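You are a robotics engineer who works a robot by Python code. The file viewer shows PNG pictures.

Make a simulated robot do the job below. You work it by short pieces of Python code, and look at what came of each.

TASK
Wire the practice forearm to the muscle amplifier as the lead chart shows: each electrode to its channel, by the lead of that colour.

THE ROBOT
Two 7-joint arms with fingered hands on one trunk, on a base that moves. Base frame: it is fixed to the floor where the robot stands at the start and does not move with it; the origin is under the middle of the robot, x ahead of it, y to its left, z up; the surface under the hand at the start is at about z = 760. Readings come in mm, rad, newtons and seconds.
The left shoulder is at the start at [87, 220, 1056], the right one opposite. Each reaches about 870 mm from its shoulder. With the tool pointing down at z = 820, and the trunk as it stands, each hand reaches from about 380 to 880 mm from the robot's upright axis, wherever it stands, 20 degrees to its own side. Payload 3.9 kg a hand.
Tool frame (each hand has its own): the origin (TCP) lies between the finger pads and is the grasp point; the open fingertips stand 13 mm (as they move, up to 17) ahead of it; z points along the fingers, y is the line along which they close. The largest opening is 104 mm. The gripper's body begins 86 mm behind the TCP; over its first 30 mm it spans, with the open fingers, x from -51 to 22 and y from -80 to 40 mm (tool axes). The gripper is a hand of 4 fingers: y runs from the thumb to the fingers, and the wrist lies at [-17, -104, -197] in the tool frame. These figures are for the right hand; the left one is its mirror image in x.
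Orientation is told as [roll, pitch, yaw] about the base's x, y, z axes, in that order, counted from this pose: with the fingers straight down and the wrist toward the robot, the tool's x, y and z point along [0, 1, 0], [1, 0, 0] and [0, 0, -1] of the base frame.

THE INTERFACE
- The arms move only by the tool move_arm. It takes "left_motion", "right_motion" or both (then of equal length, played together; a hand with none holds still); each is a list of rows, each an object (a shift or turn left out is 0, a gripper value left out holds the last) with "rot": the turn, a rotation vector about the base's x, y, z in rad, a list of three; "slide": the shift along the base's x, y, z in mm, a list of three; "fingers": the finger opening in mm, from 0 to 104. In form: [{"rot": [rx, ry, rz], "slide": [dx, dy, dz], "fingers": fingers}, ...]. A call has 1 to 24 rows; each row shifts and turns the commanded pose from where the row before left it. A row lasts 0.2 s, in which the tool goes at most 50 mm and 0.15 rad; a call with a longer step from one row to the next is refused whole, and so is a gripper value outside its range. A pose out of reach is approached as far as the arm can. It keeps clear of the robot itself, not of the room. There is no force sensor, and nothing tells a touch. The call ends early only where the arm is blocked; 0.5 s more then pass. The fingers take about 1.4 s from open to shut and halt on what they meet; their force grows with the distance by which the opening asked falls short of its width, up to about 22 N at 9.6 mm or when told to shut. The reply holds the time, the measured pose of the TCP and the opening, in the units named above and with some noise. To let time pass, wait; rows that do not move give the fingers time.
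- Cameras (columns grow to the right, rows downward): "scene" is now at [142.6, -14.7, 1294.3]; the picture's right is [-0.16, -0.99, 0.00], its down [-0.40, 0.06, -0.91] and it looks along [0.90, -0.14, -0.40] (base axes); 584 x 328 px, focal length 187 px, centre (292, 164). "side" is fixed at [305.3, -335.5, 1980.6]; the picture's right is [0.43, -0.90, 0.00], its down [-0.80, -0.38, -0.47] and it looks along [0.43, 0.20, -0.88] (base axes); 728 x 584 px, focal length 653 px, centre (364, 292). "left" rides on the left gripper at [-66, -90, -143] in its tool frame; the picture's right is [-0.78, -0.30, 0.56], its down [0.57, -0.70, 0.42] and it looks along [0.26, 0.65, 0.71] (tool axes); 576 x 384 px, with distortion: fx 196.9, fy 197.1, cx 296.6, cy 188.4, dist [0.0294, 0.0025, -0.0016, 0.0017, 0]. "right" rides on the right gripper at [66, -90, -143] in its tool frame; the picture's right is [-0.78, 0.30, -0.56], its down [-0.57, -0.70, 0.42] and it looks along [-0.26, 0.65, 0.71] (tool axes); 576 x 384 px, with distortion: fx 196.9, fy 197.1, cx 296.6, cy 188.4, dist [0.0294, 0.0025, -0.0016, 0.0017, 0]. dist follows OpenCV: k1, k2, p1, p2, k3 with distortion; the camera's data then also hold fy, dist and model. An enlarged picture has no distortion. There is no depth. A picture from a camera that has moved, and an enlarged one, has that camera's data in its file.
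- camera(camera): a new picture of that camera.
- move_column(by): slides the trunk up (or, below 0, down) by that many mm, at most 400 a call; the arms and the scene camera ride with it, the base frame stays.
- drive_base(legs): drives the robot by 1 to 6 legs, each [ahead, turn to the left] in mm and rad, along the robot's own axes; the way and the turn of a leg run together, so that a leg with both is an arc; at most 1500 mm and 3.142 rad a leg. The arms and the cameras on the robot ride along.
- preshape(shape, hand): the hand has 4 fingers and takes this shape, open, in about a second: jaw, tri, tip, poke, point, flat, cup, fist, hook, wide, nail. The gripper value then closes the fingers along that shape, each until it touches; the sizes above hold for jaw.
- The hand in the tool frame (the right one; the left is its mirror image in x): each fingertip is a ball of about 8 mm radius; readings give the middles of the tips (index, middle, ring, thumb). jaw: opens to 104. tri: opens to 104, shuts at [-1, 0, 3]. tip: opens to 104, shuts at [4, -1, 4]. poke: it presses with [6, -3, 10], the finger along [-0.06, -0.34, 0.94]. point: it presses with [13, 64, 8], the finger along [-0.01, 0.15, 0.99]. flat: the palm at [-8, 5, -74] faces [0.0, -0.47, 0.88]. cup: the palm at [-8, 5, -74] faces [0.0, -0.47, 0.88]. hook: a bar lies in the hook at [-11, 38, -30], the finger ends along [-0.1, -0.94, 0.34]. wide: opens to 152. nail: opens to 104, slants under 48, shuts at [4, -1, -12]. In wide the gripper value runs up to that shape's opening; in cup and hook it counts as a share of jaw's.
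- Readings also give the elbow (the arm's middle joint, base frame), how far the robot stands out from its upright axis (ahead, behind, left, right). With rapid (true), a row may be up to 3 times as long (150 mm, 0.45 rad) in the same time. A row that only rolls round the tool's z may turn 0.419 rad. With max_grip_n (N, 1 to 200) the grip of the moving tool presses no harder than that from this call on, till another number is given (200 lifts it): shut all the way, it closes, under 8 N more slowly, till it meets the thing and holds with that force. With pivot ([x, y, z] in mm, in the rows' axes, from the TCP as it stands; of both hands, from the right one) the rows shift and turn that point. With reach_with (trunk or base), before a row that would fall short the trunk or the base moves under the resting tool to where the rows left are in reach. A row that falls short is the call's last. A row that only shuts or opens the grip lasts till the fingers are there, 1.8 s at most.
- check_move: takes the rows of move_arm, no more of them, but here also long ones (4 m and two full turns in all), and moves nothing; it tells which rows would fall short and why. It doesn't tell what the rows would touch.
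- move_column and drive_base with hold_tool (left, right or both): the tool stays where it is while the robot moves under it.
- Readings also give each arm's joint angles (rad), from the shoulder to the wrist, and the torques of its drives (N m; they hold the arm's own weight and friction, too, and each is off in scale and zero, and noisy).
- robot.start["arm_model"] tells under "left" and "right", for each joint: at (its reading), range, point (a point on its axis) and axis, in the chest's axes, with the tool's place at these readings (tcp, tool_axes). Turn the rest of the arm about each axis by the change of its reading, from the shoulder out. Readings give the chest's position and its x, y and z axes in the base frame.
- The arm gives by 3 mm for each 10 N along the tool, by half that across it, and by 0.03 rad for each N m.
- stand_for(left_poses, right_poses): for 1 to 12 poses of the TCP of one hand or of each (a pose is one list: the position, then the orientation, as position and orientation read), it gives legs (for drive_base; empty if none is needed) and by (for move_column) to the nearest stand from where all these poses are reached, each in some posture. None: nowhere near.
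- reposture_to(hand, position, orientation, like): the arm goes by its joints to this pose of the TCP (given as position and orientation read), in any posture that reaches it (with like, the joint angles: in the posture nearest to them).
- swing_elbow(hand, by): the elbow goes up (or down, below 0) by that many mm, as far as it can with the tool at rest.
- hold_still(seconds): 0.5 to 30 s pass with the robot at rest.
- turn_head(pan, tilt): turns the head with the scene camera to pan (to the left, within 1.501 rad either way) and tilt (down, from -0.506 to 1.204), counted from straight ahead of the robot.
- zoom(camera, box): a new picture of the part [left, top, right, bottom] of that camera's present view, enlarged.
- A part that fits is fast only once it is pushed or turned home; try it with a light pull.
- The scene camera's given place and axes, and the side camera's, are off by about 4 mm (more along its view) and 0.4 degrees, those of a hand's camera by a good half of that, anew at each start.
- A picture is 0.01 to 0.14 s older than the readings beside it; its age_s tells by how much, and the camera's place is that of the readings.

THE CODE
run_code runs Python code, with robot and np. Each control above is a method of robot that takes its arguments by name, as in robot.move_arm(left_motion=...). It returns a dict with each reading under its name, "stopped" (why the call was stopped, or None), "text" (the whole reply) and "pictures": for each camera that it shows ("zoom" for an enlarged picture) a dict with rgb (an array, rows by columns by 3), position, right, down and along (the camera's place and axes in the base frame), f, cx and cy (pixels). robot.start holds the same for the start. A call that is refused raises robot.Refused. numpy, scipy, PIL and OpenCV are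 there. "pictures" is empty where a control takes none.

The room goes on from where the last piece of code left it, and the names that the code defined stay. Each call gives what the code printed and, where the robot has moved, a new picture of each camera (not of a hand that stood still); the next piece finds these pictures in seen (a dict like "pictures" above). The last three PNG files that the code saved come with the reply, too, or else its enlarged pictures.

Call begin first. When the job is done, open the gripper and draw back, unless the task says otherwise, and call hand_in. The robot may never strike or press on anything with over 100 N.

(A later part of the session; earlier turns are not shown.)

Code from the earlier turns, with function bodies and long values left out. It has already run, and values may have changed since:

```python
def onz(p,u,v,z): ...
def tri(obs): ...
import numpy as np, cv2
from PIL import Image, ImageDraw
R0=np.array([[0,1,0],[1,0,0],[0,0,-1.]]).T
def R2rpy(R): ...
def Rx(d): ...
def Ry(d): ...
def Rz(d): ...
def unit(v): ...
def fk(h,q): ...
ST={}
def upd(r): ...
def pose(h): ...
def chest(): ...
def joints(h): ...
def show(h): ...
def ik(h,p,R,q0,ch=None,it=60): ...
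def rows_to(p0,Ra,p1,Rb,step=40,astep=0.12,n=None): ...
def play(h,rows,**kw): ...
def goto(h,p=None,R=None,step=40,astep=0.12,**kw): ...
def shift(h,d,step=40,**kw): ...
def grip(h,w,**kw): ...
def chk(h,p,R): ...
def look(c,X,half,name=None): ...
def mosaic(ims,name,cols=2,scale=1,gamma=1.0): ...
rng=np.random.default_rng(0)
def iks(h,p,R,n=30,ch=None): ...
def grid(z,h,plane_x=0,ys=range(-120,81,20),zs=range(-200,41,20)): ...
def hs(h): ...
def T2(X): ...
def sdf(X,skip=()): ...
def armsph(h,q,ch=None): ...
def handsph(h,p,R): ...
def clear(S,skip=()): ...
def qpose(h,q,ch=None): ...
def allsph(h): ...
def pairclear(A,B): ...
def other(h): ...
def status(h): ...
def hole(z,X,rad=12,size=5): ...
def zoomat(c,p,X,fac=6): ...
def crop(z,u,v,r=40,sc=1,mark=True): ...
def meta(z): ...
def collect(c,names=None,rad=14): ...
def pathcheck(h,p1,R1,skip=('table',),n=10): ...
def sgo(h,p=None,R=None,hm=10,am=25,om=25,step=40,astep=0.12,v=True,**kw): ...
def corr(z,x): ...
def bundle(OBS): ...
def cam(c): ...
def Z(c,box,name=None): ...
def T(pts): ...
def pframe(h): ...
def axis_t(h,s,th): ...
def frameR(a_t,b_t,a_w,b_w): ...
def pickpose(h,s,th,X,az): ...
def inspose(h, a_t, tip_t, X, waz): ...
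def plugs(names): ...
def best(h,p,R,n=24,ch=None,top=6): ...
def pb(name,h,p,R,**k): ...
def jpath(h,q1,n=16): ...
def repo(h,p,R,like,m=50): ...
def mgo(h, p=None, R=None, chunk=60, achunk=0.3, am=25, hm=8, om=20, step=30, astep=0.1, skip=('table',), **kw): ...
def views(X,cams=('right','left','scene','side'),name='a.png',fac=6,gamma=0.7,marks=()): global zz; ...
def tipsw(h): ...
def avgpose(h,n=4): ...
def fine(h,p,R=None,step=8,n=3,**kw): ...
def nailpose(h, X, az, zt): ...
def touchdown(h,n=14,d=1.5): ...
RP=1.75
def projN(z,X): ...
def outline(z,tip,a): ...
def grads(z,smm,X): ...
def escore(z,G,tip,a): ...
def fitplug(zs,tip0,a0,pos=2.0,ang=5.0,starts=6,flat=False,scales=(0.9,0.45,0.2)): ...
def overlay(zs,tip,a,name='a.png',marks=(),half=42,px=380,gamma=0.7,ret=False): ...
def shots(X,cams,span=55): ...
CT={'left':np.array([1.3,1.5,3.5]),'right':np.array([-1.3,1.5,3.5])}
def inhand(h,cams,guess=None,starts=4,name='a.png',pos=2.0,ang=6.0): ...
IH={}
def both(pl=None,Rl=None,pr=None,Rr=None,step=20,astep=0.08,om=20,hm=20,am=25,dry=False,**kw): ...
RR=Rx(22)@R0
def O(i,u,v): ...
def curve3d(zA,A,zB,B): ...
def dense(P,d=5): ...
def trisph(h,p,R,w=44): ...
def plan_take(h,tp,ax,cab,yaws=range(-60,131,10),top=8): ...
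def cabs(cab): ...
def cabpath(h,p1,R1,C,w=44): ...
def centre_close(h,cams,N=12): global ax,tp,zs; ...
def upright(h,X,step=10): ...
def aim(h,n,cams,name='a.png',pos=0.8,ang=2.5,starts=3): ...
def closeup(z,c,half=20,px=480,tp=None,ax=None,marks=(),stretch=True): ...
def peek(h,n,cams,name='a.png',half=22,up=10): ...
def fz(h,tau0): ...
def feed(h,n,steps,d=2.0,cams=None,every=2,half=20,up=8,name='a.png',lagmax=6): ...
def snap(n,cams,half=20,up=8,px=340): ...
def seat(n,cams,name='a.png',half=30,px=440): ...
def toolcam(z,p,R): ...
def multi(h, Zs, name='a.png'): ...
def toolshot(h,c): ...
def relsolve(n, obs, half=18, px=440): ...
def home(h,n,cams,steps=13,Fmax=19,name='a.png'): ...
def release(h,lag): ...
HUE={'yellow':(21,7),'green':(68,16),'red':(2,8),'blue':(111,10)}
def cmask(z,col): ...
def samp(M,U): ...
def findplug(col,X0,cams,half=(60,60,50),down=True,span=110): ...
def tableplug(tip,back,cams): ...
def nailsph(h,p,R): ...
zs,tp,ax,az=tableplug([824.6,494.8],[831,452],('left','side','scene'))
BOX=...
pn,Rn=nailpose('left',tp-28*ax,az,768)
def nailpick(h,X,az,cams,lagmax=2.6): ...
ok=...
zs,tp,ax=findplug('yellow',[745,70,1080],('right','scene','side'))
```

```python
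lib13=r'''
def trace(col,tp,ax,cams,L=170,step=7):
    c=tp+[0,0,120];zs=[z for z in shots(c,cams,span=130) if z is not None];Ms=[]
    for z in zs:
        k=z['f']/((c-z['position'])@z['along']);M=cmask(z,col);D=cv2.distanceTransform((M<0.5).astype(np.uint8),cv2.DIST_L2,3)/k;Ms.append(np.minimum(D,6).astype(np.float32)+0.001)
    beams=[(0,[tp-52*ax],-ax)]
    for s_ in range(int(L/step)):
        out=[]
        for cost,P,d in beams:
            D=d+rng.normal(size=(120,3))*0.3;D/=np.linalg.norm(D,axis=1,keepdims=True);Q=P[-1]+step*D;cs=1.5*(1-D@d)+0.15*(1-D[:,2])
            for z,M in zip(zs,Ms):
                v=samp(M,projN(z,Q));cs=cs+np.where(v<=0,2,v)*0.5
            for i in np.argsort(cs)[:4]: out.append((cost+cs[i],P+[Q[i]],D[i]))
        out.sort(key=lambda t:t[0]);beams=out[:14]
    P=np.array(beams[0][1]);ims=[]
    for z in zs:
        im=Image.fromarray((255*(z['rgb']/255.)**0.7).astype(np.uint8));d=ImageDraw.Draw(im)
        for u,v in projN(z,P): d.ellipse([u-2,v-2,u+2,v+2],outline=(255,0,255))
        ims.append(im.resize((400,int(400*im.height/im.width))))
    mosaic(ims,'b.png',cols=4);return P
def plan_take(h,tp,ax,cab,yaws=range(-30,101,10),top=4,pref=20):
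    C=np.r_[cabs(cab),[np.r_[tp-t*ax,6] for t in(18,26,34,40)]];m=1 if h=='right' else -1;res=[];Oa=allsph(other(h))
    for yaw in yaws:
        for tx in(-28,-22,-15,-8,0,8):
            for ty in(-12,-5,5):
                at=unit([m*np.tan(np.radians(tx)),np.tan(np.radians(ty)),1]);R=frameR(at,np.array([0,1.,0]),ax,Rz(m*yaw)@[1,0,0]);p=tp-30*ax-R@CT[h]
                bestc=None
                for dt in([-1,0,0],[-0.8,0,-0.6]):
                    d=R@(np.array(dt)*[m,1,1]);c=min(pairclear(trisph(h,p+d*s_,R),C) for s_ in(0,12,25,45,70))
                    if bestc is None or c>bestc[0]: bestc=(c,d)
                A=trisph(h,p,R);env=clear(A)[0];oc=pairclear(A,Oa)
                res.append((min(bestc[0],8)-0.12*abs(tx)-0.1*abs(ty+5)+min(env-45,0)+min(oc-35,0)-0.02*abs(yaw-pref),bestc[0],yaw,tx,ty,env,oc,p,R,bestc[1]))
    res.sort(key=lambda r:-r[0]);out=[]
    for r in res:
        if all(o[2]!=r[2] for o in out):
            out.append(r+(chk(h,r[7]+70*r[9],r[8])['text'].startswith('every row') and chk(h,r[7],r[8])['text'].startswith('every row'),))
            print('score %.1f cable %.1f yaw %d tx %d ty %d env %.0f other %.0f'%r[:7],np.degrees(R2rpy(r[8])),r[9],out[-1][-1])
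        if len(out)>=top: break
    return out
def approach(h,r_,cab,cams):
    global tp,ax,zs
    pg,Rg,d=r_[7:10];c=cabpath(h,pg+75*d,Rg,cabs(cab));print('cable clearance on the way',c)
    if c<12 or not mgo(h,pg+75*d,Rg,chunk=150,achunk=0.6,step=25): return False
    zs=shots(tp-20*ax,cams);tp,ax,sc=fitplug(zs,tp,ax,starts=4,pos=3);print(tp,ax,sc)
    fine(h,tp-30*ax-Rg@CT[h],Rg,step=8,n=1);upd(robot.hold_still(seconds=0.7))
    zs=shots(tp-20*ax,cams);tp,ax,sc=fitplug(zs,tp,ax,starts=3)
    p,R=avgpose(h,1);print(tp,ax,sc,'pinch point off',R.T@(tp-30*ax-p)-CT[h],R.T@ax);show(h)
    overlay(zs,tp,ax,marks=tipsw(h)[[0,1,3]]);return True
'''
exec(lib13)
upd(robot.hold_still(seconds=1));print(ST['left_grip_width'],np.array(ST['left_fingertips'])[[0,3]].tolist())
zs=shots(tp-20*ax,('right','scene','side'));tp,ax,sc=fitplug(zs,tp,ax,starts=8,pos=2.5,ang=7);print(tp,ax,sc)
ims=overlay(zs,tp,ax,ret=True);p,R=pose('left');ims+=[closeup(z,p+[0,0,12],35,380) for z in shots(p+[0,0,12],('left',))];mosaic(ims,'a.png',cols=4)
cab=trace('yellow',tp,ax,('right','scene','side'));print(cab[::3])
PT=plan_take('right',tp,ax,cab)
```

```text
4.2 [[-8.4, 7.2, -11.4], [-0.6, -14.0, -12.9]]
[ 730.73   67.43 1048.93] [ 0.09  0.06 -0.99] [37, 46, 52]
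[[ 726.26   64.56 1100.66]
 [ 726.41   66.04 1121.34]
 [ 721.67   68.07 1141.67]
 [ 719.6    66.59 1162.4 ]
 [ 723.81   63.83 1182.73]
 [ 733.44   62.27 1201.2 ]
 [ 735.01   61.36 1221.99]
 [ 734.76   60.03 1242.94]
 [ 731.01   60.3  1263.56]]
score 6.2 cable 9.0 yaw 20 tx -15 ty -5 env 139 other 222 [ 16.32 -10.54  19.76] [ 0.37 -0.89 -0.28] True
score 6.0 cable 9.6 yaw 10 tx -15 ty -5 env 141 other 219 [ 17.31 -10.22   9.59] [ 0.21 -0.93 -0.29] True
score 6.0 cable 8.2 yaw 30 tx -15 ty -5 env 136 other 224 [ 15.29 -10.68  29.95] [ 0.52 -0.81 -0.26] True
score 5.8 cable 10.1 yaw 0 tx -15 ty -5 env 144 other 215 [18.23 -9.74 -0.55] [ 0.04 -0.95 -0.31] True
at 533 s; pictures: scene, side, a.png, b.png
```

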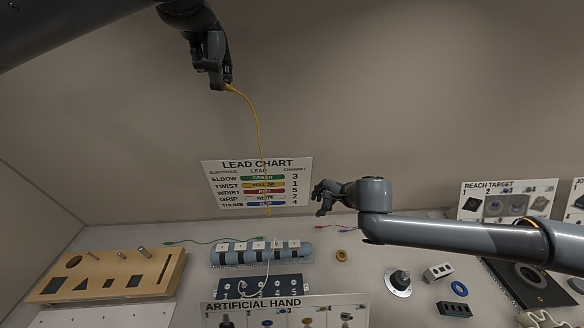

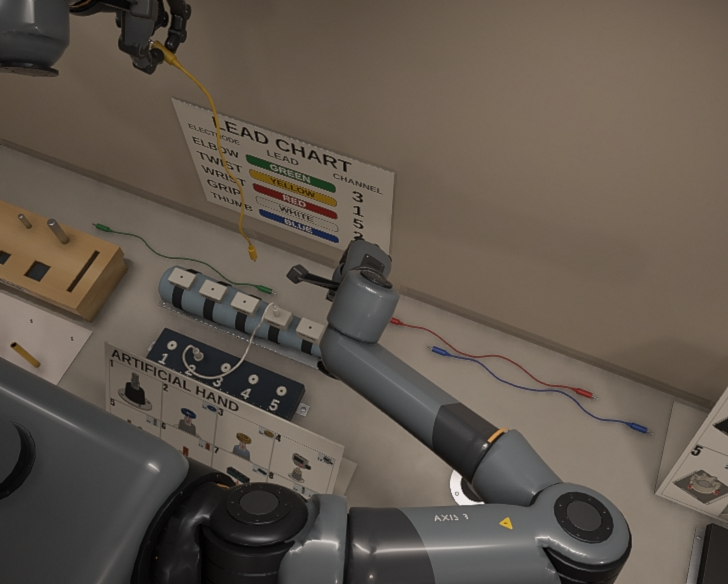

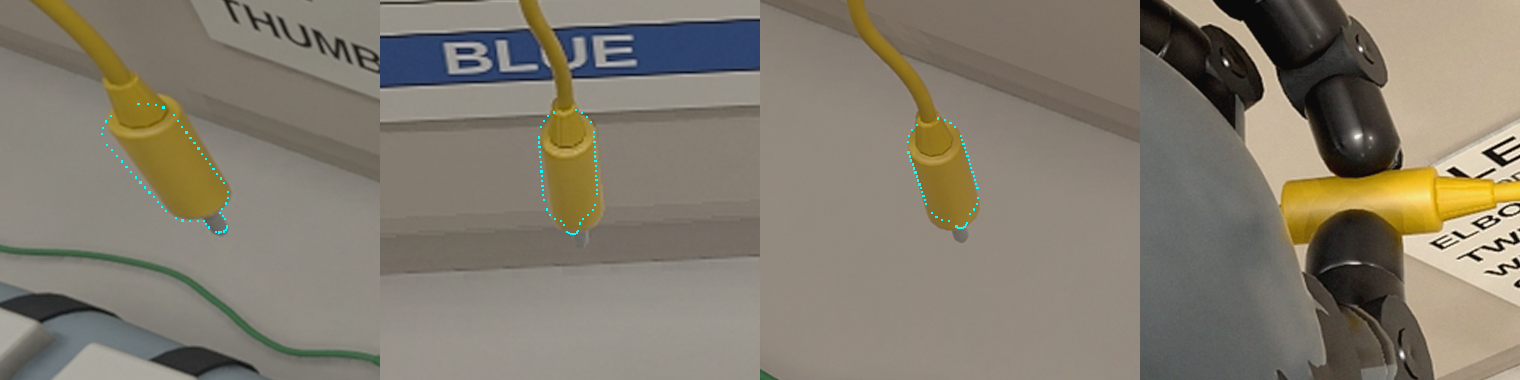

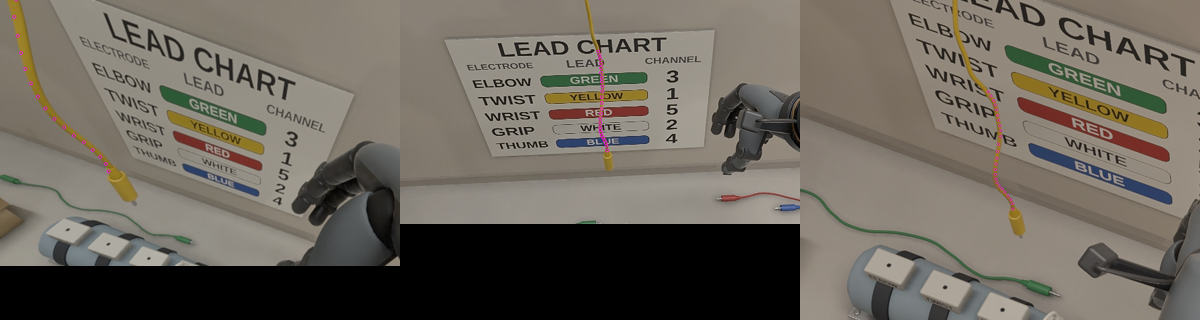

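```python
lib14=r'''
COL=[None]
ISB=np.r_[np.ones(14),np.zeros(7),np.ones(14),np.zeros(7),np.zeros(7),np.ones(16)]
def grads(z,smm,X):
    k=z['f']/((X-z['position'])@z['along']);sg=max(0.8,smm*k);I=np.sqrt(z['rgb'].astype(np.float32)/255)*255
    if COL[0] in HUE: I=np.dstack([I,cmask(z,COL[0])*100])
    I=cv2.GaussianBlur(I,(0,0),sg);return cv2.Sobel(I,cv2.CV_32F,1,0,ksize=3)/8*sg*2.5,cv2.Sobel(I,cv2.CV_32F,0,1,ksize=3)/8*sg*2.5
def escore(z,G,tip,a):
    U,Dn,W=outline(z,tip,a);u=U[:,0].astype(np.float32)[None];v=U[:,1].astype(np.float32)[None]
    gx=cv2.remap(G[0],u,v,cv2.INTER_LINEAR)[0];gy=cv2.remap(G[1],u,v,cv2.INTER_LINEAR)[0]
    N=gx*Dn[:,:1]+gy*Dn[:,1:];Tn=gx*Dn[:,1:]-gy*Dn[:,:1]
    e=np.log1p(np.maximum(np.linalg.norm(N[:,:3],axis=1)-0.7*np.linalg.norm(Tn[:,:3],axis=1),0)/12)
    if N.shape[1]==4:
        m=np.log1p(np.maximum(-N[:,3]-0.7*np.abs(Tn[:,3]),0)/25);e=np.where(ISB>0,0.35*e+0.8*m,e*np.clip(1-m,0,1))
    return float((W*e).sum())
'''
exec(lib14);COL[0]='yellow'
zs=shots(tp-20*ax,('right','scene','side'));tp,ax,sc=fitplug(zs,tp,ax,starts=6,pos=2.5,ang=7);print(tp,ax,sc)
r_=list(PT[1]);r_[7]=tp-30*ax-r_[8]@CT['right']
approach('right',r_,cab,('right','scene','side','left'))
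```

```text
[ 730.19   66.71 1049.16] [ 0.08  0.04 -1.  ] [29, 48, 46]
cable clearance on the way 67.0
right [741.3, -4.3, 1060.6] [ 17.3 -10.1   9.6] w 43.2 q [0.848, 1.021, -1.375, 2.231, 0.148, -0.958, 1.71] elb [509.1, -427.4, 1268.1] chest [242.7, 0.8, 1354.5]
right hand (138.6, 'wall', 2) arm (106.3, 'card', 13) other arm 262.2
[ 728.81   67.02 1048.15] [ 0.02  0.02 -1.  ] [7, 33, 59, 43]
[ 734.84   69.51 1042.98] [ 0.12  0.02 -0.99] [43, 30, 1, 43] pinch point off [1.25 1.7  4.57] [-0.29 -0.05  0.95]
right [727.2, 65.7, 1079.8] [ 17.3 -10.1   9.6] w 43.2 q [0.937, 0.796, -1.391, 2.192, 0.182, -1.154, 1.735] elb [545.4, -373.6, 1246.8] chest [242.2, 0.5, 1353.3]
at 541 s; pictures: scene, right, side, a.png
```

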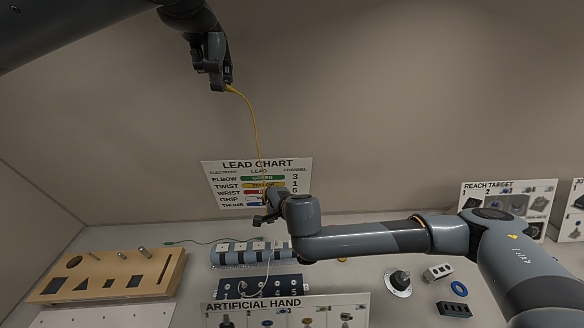

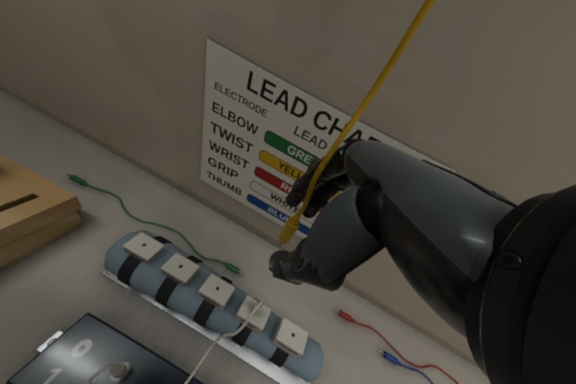

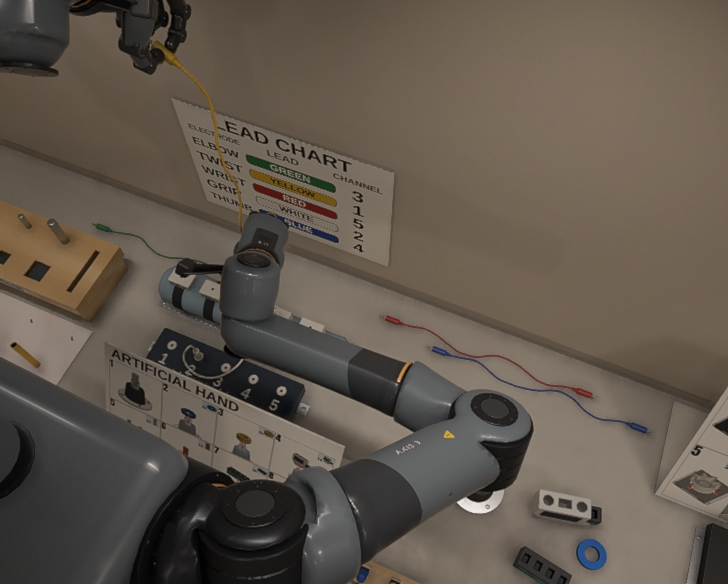

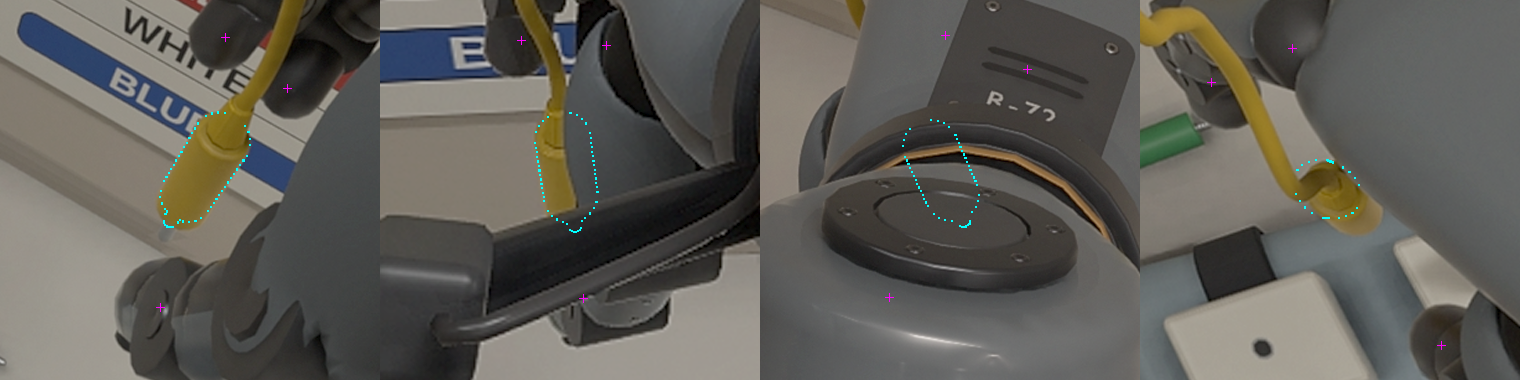

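```python
cams=('right','scene','left')
zs=shots(tp-20*ax,cams);c=tp-28*ax;best=[]
for a0 in ([-0.25,0,-1],[-0.2,-0.2,-1],[0,-0.2,-1],[-0.4,-0.1,-1]):
    t_,a_,sc=fitplug(zs,c+28*unit(a0),a0,starts=5,pos=4,ang=8,scales=(1.6,0.8,0.3));best.append((sum(sc),t_,a_,sc));print(t_,a_,sc)
_,tp,ax,sc=max(best,key=lambda b:b[0])
p,R=avgpose('right',1);print('pinch point off',R.T@(tp-30*ax-p)-CT['right'],R.T@ax,ST['left_grip_width'])
overlay(zs,tp,ax,marks=tipsw('right')[[0,1,3]])
```

```text
[ 734.6    69.38 1043.42] [ 0.14  0.02 -0.99] [47, 27, 40]
[ 735.02   69.48 1042.53] [ 0.12  0.02 -0.99] [51, 28, 41]
[ 734.59   69.38 1043.38] [ 0.14  0.02 -0.99] [47, 27, 40]
[ 728.34   66.71 1040.51] [-0.25 -0.11 -0.96] [37, 16, 27]
pinch point off [1.16 1.98 5.07] [-0.3  -0.06  0.95] 4.4
at 541 s; pictures: scene, side, a.png
```

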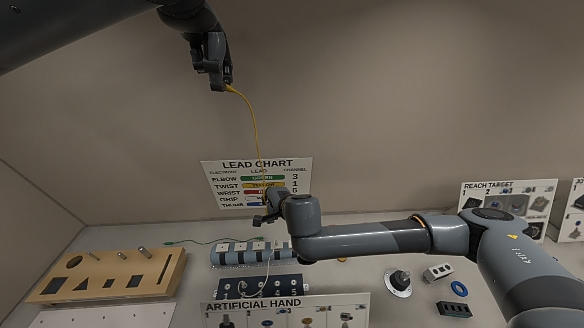

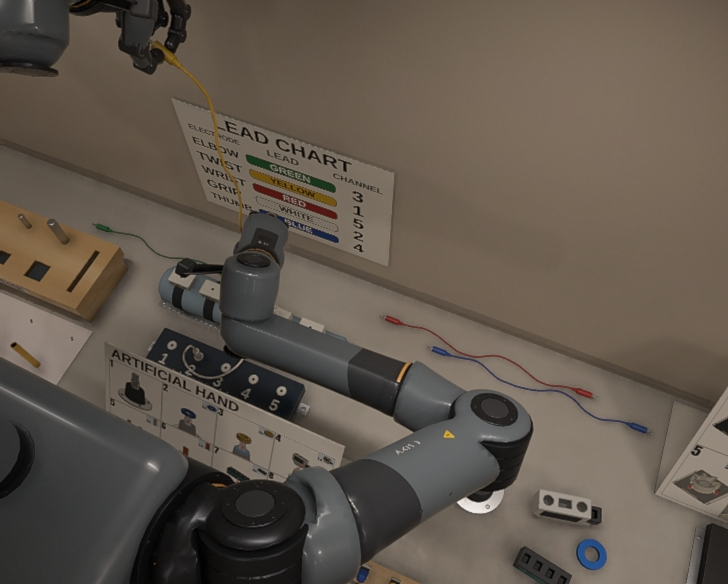

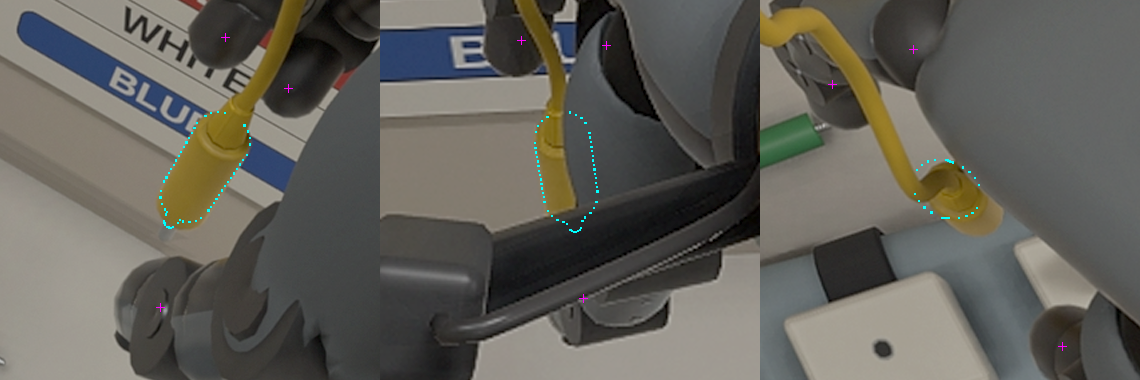

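```python
def cpix(z,c,xy,half=42,px=380):
    k=z['f']/((c-z['position'])@z['along']);u,v=projN(z,c);sc=px/(2*half*k);return (z,u+(xy[0]%px-px/2)/sc,v+(xy[1]%px-px/2)/sc)
c=tp-18*ax
top,e1=tri([cpix(zs[0],c,(243,108)),cpix(zs[1],c,(556,112)),cpix(zs[2],c,(935,180))])
rear,e2=tri([cpix(zs[0],c,(226,137)),cpix(zs[1],c,(557,137)),cpix(zs[2],c,(948,187))])
front,e3=tri([cpix(zs[0],c,(185,206)),cpix(zs[2],c,(975,208))]);print(top,e1,rear,e2,front,e3,np.linalg.norm(front-rear),np.linalg.norm(top-rear))
lib15=r'''
RB=5.7
def outline(z,tip,a):
    v=unit(tip-25*a-z['position']);n=unit(np.cross(a,v));m=np.cross(n,a);ca=v@a;sa=np.sqrt(max(1e-6,1-ca*ca));ap=unit(a-v*ca)
    P=[];N=[];W=[]
    tb=np.arange(15,41.5,2.0)[:,None];tq=np.arange(3,13.5,1.5)[:,None];tr=np.array([45,47,49,51.])[:,None]
    vis=((14-tq[:,0])*sa>RB*ca)*1.0 if ca>0 else np.ones(len(tq))
    for sg in(1,-1):
        P+=[tip-tb*a+sg*RB*n,tip-tq*a+sg*RP*n];N+=[np.tile(sg*n,(len(tb),1)),np.tile(sg*n,(len(tq),1))];W+=[np.ones(len(tb))*min(1,sa/0.6),vis]
    ph=np.radians(np.arange(-60,61,20))[:,None];D=np.cos(ph)*ap+np.sin(ph)*n
    P.append(tip-1.4*a+1.4*D);N.append(D);W.append(np.ones(7)*(0 if ca>0 and 14*sa<(RB+0.5)*ca else 1.0))
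    sf=-1 if ca>0 else 1
    for t,sg,dirn,ph in((14,sf,1,[-70,-55,-40,-25,25,40,55,70]),(42,-sf,-1,[-80,-70,-60,-50,50,60,70,80])):
        ph=np.radians(ph)[:,None];P.append(tip-t*a+(RB-0.2)*(np.cos(ph)*m*sg+np.sin(ph)*n));N.append(dirn*ap*np.cos(ph)+n*np.sin(ph)*abs(ca));W.append(np.ones(8)*(1 if t==14 else 0.6))
    for sg in(1,-1):
        P.append(tip-tr*a+sg*(4.0-(tr-42)*0.15)*n);N.append(np.tile(sg*n,(4,1)));W.append(((tr[:,0]-42)*sa>4.5*abs(ca))*1.0)
    P=np.concatenate(P);N=np.concatenate(N);U=projN(z,P);Dn=projN(z,P+0.05*N)-U
    return U,Dn/(np.linalg.norm(Dn,axis=1,keepdims=True)+1e-12),np.concatenate(W)
ISB=np.r_[np.ones(14),np.zeros(7),np.ones(14),np.zeros(7),np.zeros(7),np.ones(24)]
'''
exec(lib15)
a0=unit(front-top);t_,a_,sc=fitplug(zs,front+14*a0,a0,starts=5,pos=2,ang=6);print(t_,a_,sc)
tp,ax=t_,a_
p,R=avgpose('right',1);print('pinch point off',R.T@(tp-30*ax-p)-CT['right'],R.T@ax)
overlay(zs,tp,ax,marks=tipsw('right')[[0,1,3]])
```

```text
[ 730.56   68.77 1093.11] [0.72, 0.78, 0.29] [ 729.88   68.53 1084.61] [0.36, 1.14, 0.79] [ 728.27   67.18 1060.63] [1.05, 1.05] 24.07145652011373 8.524858268945664
[ 731.26   68.95 1039.86] [-0.06 -0.   -1.  ] [62, 27, 13]
pinch point off [0.02 3.11 7.7 ] [-0.28 -0.24  0.93]
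at 541 s; pictures: scene, side, a.png
```

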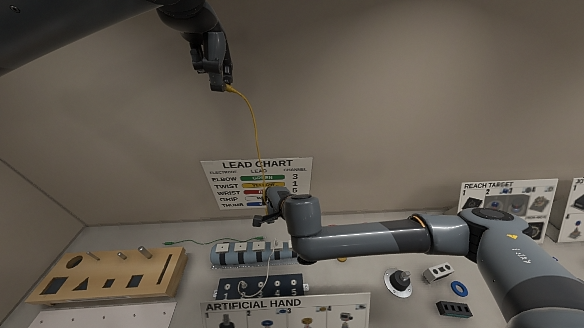

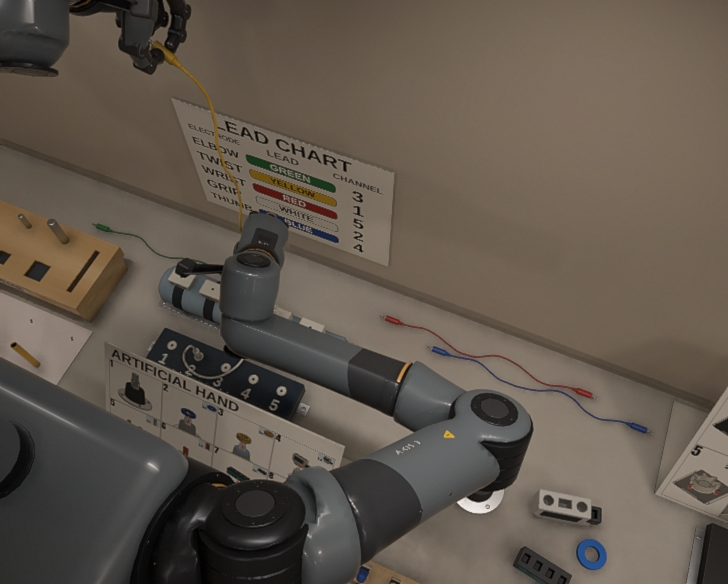

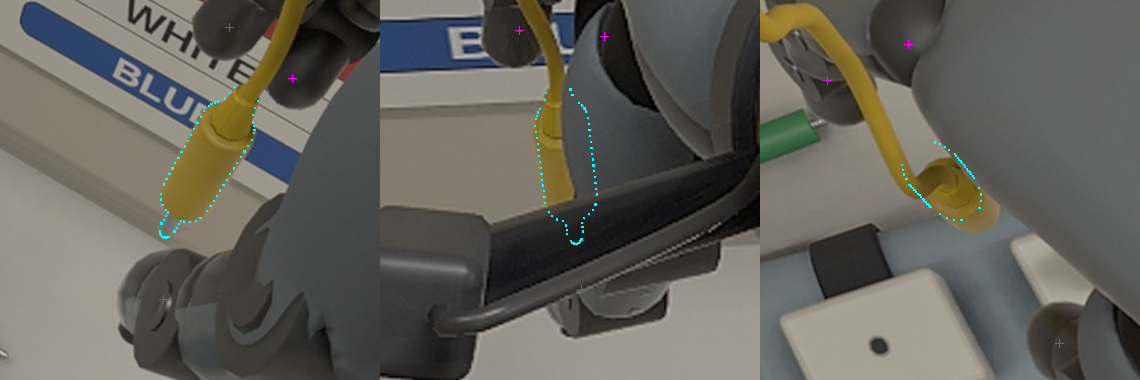

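```python
shift('right',R@np.array([0.3,2.0,6.3]),step=3);upd(robot.hold_still(seconds=0.5))
zs=shots(tp-20*ax,('right','scene'));tp,ax,sc=fitplug(zs,tp,ax,starts=4,pos=1.5,ang=4)
p,R=avgpose('right',1);e=R.T@(tp-30*ax-p)-CT['right'];print('off',e,R.T@ax,sc)
ims=overlay(zs,tp,ax,marks=tipsw('right')[[0,1,3]],ret=True)
def tclose(h,N=12):
    grip(h,24,max_grip_n=6); grip(h,0,max_grip_n=6); upd(robot.hold_still(seconds=0.5)); grip(h,0,max_grip_n=N); upd(robot.hold_still(seconds=1.0))
    print(h,ST[h+'_grip_width'],np.array(ST[h+'_fingertips'])[[0,1,3]].tolist())
    m=1 if h=='right' else -1;IH[h]=(np.array([-2.5*m,-1.4,33.2]),unit([-0.03*m,-0.13,1]))
def pinchviews(h,cams,half=35,px=380):
    p,R=pose(h);t,a=IH[h];c=p+R@(t-22*a);return [closeup(z,c,half,px,p+R@t,R@a) for z in shots(c,cams) if z is not None]
if np.linalg.norm(e)<3:
    tclose('right');ims+=pinchviews('right',('right','left'))
mosaic(ims,'a.png',cols=4)
```

```text
off [-1.55  2.03  4.19] [-0.28 -0.23  0.93] [71, 27]
at 543 s; pictures: scene, right, side, a.png
```

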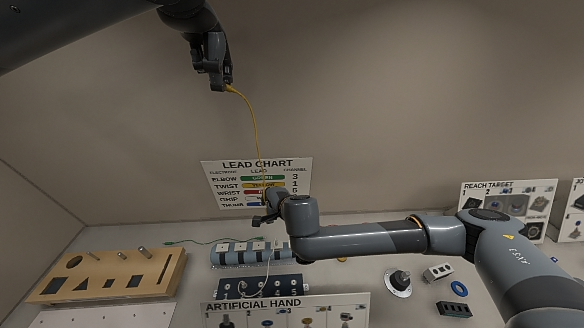

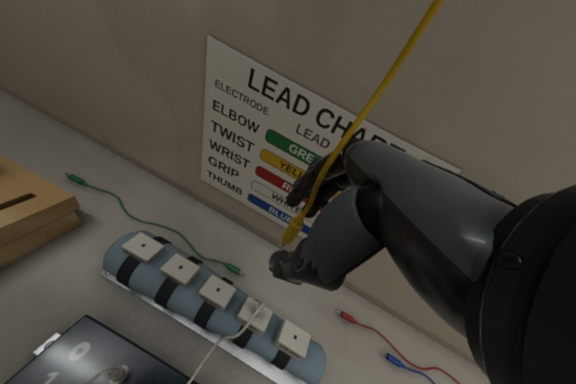

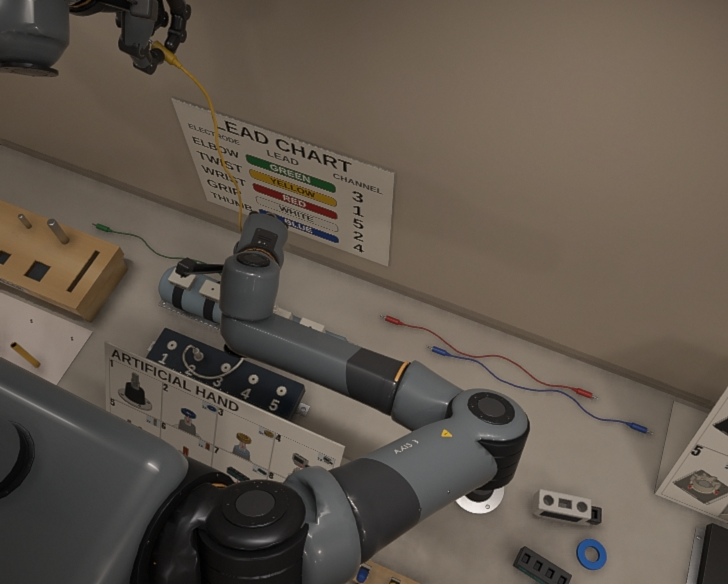

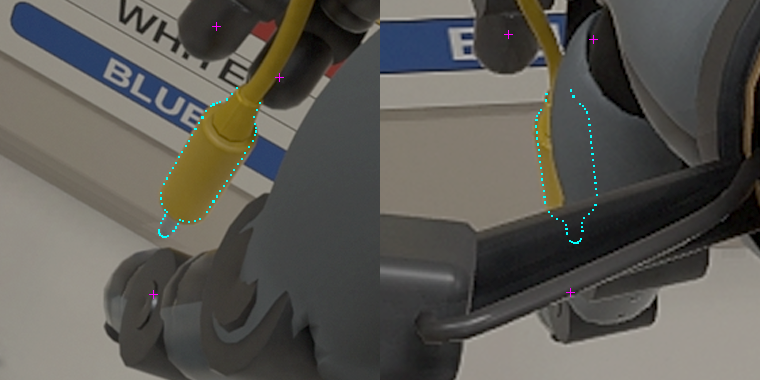

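```python
shift('right',[0,0,1.0],step=3)
tclose('right');ims=pinchviews('right',('right','left','scene'))
if ST['right_grip_width']>0.0 or True:
    pr_,Rr_=pose('right')
    both([740,200,1320],R0,[740,-10,1160],RR) and both([750,200,1230],Rx(-10)@R0,[745,-20,1290],RR)
    upd(robot.hold_still(seconds=0.5));print(ST['left_grip_width'],ST['right_grip_width'],np.array(ST['right_fingertips'])[[0,1,3]].tolist())
    ims+=pinchviews('right',('scene','side','left','right'))
mosaic(ims,'a.png',cols=4,scale=0.85)
```

```text
right 1.8 [[7.1, 8.0, 4.0], [-10.0, 6.0, 4.1], [0.7, -9.5, 2.3]]
left [738.3, 199.0, 1319.4] [-0.3  0.   0. ] w 4.4 q [1.337, 1.676, -0.899, 2.421, 1.438, -1.34, 1.164] elb [413.0, 483.6, 1451.1] chest [242.4, 0.2, 1353.5]
right [740.2, -10.8, 1161.1] [21.7 -0.4  0.2] w 1.7 q [0.984, 1.077, -1.126, 2.381, 0.656, -1.206, 1.723] elb [522.2, -429.4, 1310.4] chest [242.4, 0.2, 1353.5]
clear (124.1, 'wall', 10, 'left') (130.6, 'card', 13, 'right') 155.6
left [750.3, 200.3, 1229.9] [-10.1  -0.2  -0.1] w 4.4 q [1.108, 1.749, -1.019, 2.464, 1.223, -0.976, 1.264] elb [388.7, 495.9, 1433.7] chest [241.8, 0.3, 1353.0]
right [744.4, -19.7, 1288.8] [22.2  0.1  0. ] w 1.1 q [1.21, 1.164, -0.883, 2.377, 1.11, -1.323, 1.635] elb [525.7, -430.2, 1373.6] chest [241.8, 0.3, 1353.0]
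clear (113.5, 'wall', 10, 'left') (235.5, 'wall', 14, 'left') 115.8
4.4 1.1 [[7.1, 8.0, 4.0], [-10.0, 6.0, 4.1], [-0.1, -11.4, 3.5]]
at 553 s; pictures: scene, right, left, side, a.png
```

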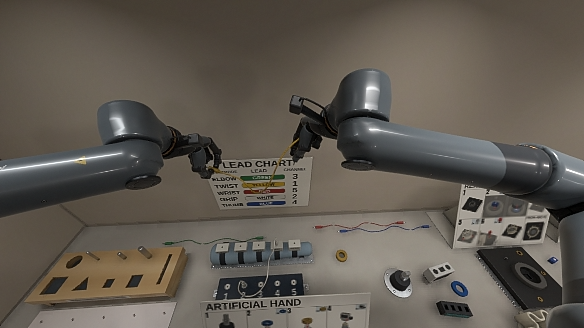

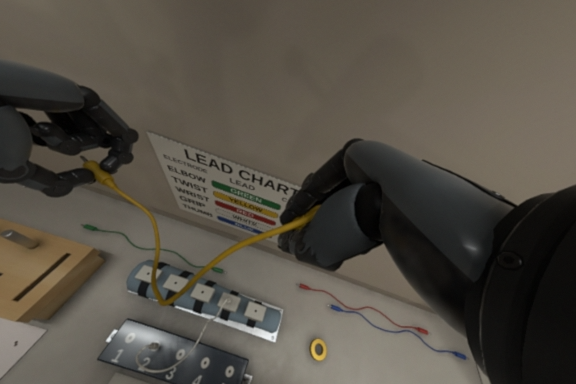

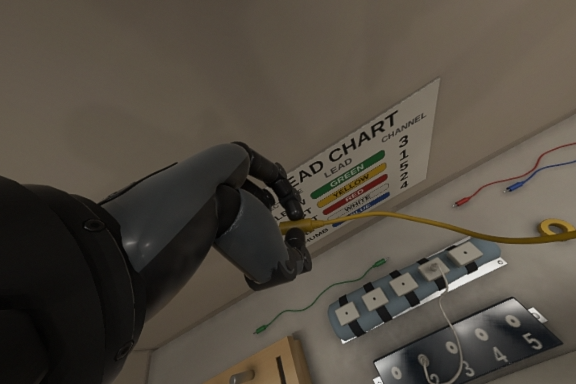

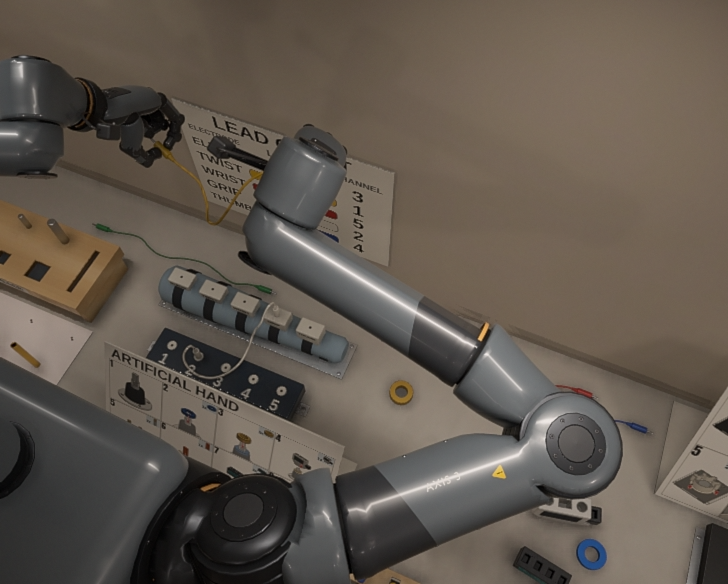

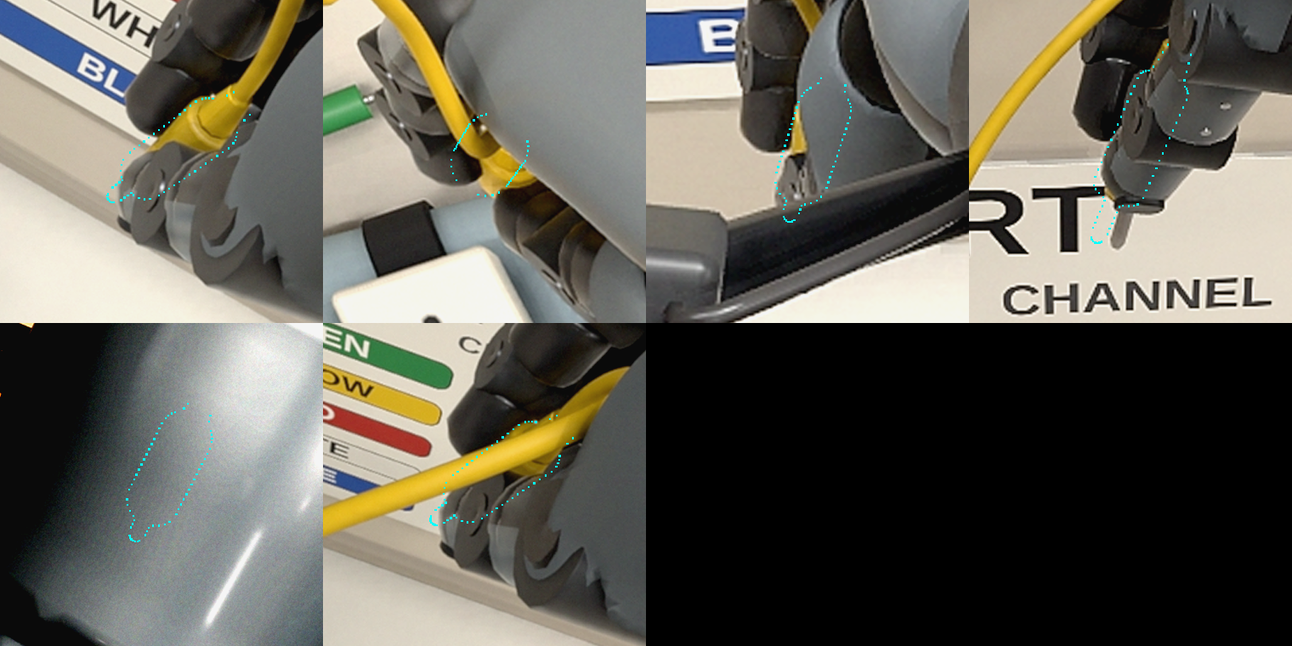

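```python
ok=both([745,190,1150],Rx(-22)@R0,[735,40,1370],Rx(12)@R0) and both([740,150,1125],Rx(-22)@R0,[735,60,1400],Rx(8)@R0,step=10)
a1=closeup(shots([740,100,1250],('scene',),span=200)[0],np.array([740,100,1250.]),190,400)
if ok:
    grip('left',46);upd(robot.hold_still(seconds=0.5))
    mgo('left',[745,270,1100],Rx(-22)@R0,chunk=200,step=15)
    upd(robot.preshape(shape='tri',hand='left')); grip('left',44)
    upd(robot.hold_still(seconds=30));print(ST['right_grip_width'],np.array(ST['right_fingertips'])[[0,1,3]].tolist())
    zs,tp,ax=findplug('yellow',[730,95,1085],('left','scene','side'))
    mosaic(overlay(zs,tp,ax,ret=True)+[a1],'a.png',cols=4)
```

```text
left [744.6, 188.2, 1149.7] [-21.8   0.2   0.3] w 4.4 q [0.864, 1.745, -1.121, 2.447, 0.925, -0.635, 1.452] elb [384.6, 500.6, 1409.8] chest [241.2, -0.3, 1352.3]
right [735.9, 39.6, 1369.2] [12.   0.3 -0.2] w 1.1 q [1.592, 0.89, -0.93, 2.147, 1.292, -1.637, 1.637] elb [584.7, -343.3, 1438.9] chest [241.2, -0.3, 1352.3]
clear (113.8, 'wall', 10, 'left') (227.1, 'card', 13, 'left') 137.4
left [740.7, 151.6, 1126.0] [-21.8   0.   -0.2] w 4.4 q [0.867, 1.609, -1.183, 2.445, 0.737, -0.717, 1.583] elb [410.1, 499.2, 1383.6] chest [241.9, 1.2, 1350.0]
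right [735.0, 60.1, 1402.1] [ 8.3  0.1 -0.2] w 1.1 q [1.717, 0.789, -0.941, 2.016, 1.339, -1.728, 1.602] elb [593.0, -310.8, 1459.0] chest [241.9, 1.2, 1350.0]
clear (119.5, 'wall', 10, 'left') (196.8, 'card', 13, 'left') 124.2
left [746.0, 271.0, 1100.6] [-22.4   0.1  -0.4] w 45.8 q [0.771, 1.857, -1.229, 2.325, 0.979, -0.356, 1.253] elb [355.7, 501.4, 1427.3] chest [241.7, 1.2, 1350.1]
left hand (113.1, 'wall', 10) arm (206.7, 'card', 13) other arm 224.9
0.9 [[7.1, 8.0, 4.0], [-10.0, 6.0, 4.1], [-0.1, -11.4, 3.5]]
found yellow [ 756.77   80.29 1041.39] [-0.05 -0.03 -1.  ] 36.1 [87, 38, 2]
at 602 s; pictures: scene, right, left, side, a.png
```

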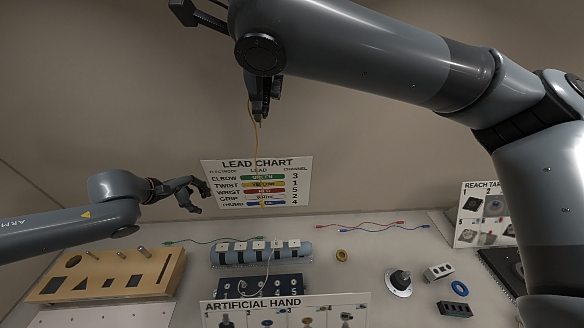

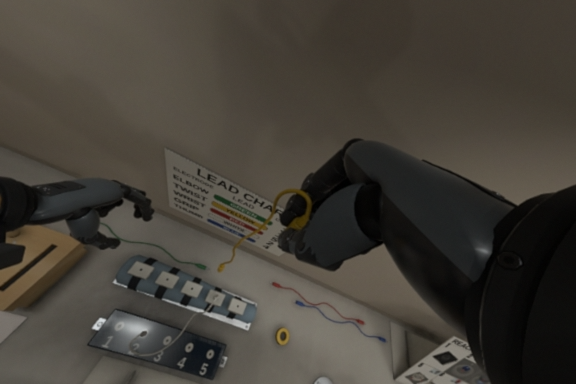

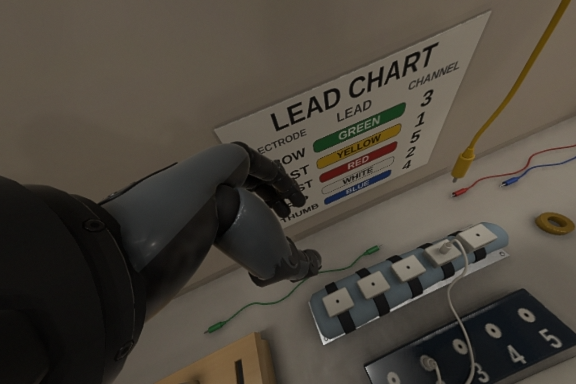

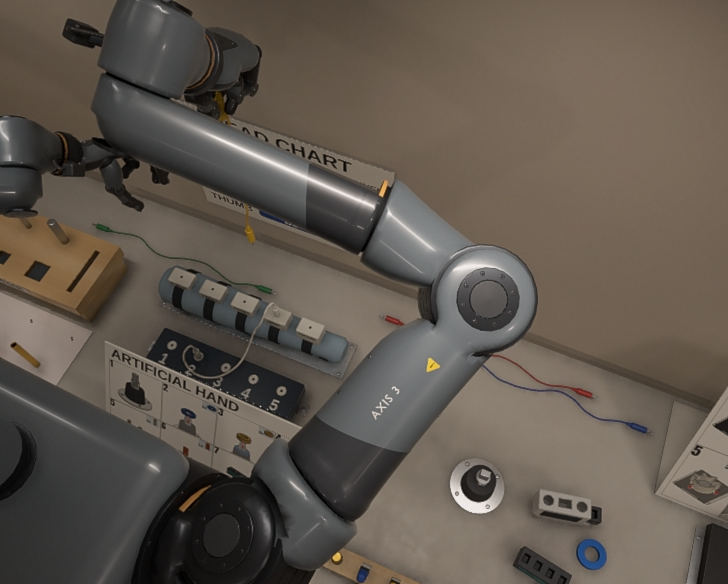

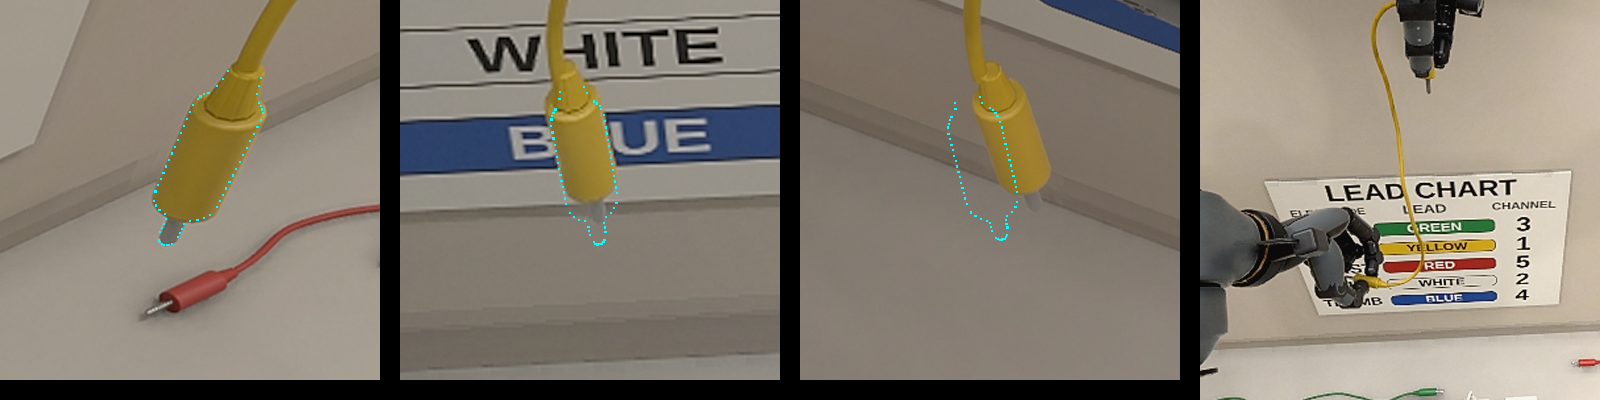

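```python
def settle(col,X,cams,tries=5):
    for k in range(tries):
        U=[]
        z0=shots(X,cams[:1],span=45)[0];box=None
        for j in range(4):
            upd(robot.hold_still(seconds=0.5));z=shots(X,cams[:1],span=45)[0];kk=z['f']/((X-z['position'])@z['along'])
            M=cv2.morphologyEx(cmask(z,col),cv2.MORPH_OPEN,np.ones((int(6*kk),int(6*kk)),np.uint8));u,v=projN(z,X);yy,xx=np.mgrid[:M.shape[0],:M.shape[1]];M=M*((xx-u)**2+(yy-v)**2<(30*kk)**2)
            U.append([((M*xx).sum()/(M.sum()+1e-6)-u)/kk,((M*yy).sum()/(M.sum()+1e-6)-v)/kk])
        sp=np.ptp(U,axis=0);print('swing',sp)
        if sp.max()<1.0: return True
        upd(robot.hold_still(seconds=20))
settle('yellow',tp-28*ax,('side',))
zs,tp,ax=findplug('yellow',tp-28*ax,('left','scene','side'),half=(24,24,24))
overlay(zs,tp,ax)
cab=trace('yellow',tp,ax,('left','scene','right'));print(cab[::4])
PT=plan_take('left',tp,ax,cab,pref=40)
```

```text
swing [10.77  2.36]
swing [0.01 0.01]
found yellow [ 759.36   78.91 1048.04] [-0.02 -0.06 -1.  ] 49.9 [86, 69, 70]
[[ 760.5    82.19 1099.93]
 [ 761.72   78.87 1127.35]
 [ 760.12   75.97 1155.07]
 [ 759.6    78.75 1182.91]
 [ 759.06   83.47 1210.45]
 [ 759.77   86.01 1238.17]
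 [ 759.77   85.27 1266.16]]
score 6.2 cable 13.0 yaw 40 tx -15 ty -5 env 84 other 157 [-18.61  -6.18 -39.61] [ 0.63  0.71 -0.32] True
score 6.0 cable 13.8 yaw 30 tx -15 ty -5 env 90 other 153 [-18.78  -5.53 -29.63] [ 0.5   0.81 -0.32] True
score 6.0 cable 11.3 yaw 50 tx -15 ty -5 env 80 other 160 [-18.32  -6.78 -49.61] [ 0.75  0.59 -0.31] True
score 5.8 cable 13.5 yaw 20 tx -15 ty -5 env 98 other 147 [-18.85  -4.87 -19.67] [ 0.34  0.88 -0.32] True
at 629 s; pictures: scene, side, a.png, b.png
```

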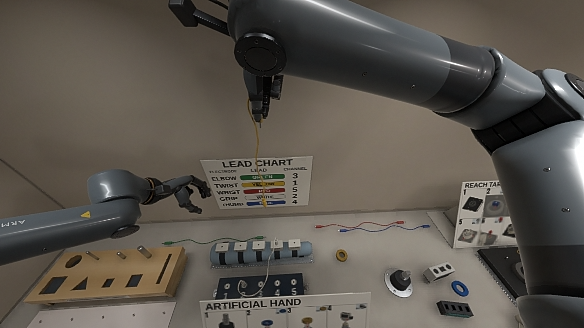

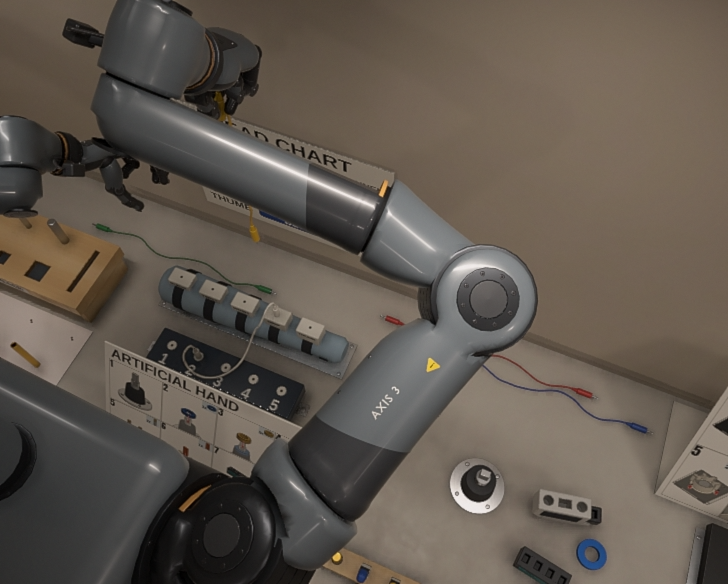

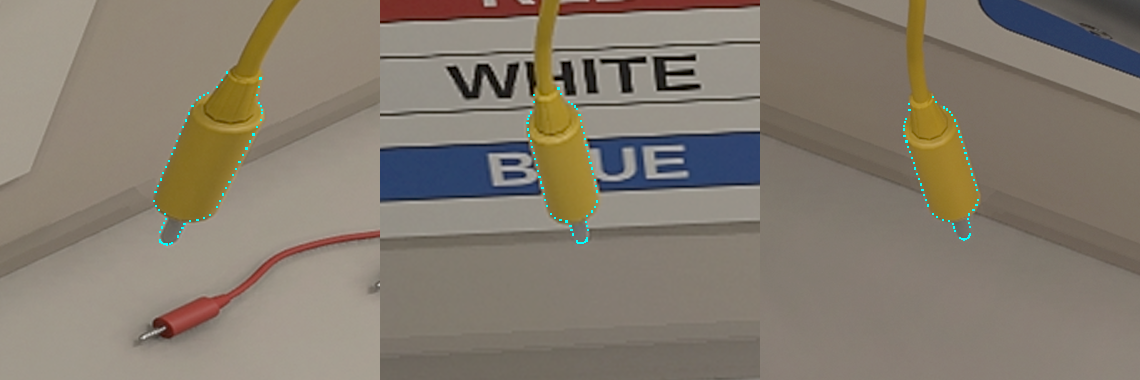

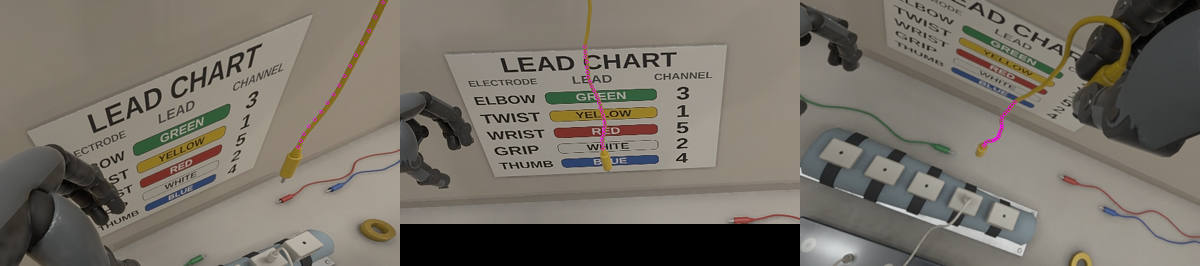

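```python
def take(h,r_,cab,cams):
    global tp,ax,zs
    if not approach(h,r_,cab,cams): return False
    for k in range(3):
        p,R=avgpose(h,1);e=R.T@(tp-30*ax-p)-CT[h]
        if np.linalg.norm(e)<1.8: break
        if np.linalg.norm(e)>7: print('too far off',e);return False
        shift(h,R@e,step=3);upd(robot.hold_still(seconds=0.5));zs=shots(tp-20*ax,cams);tp,ax,sc=fitplug(zs,tp,ax,starts=2,pos=1.2,ang=3);print('again',e,sc)
    ims=overlay(zs,tp,ax,marks=tipsw(h)[[0,1,3]],ret=True)
    tclose(h);ims+=pinchviews(h,cams);mosaic(ims,'a.png',cols=4,scale=0.8);return True
take('left',PT[0],cab,('left','scene','side'))
```

```text
cable clearance on the way 67.1
left [804.9, 134.1, 1057.6] [-18.9  -6.5 -39.5] w 43.8 q [1.018, 1.302, -1.279, 1.948, 1.695, -0.476, 0.094] elb [487.0, 462.0, 1346.8] chest [240.2, -0.4, 1352.4]
left hand (35.8, 'wall', 15) arm (121.0, 'wall', 14) other arm 174.6
[ 760.39   78.91 1046.84] [-0.02 -0.06 -1.  ] [77, 69, 68]
[ 760.03   79.43 1046.92] [-0.02 -0.06 -1.  ] [66, 68, 69] pinch point off [-0.2   1.12  0.18] [ 0.26 -0.08  0.96]
left [758.3, 83.2, 1080.4] [-18.4  -6.1 -39.5] w 43.8 q [1.018, 1.326, -1.307, 2.171, 1.285, -0.471, 0.541] elb [482.5, 466.1, 1350.3] chest [241.1, -0.7, 1352.8]
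left 3.8 [[-6.4, 8.9, 4.3], [10.9, 4.8, 3.0], [-0.3, -11.8, 1.8]]
at 640 s; pictures: scene, left, side, a.png
```

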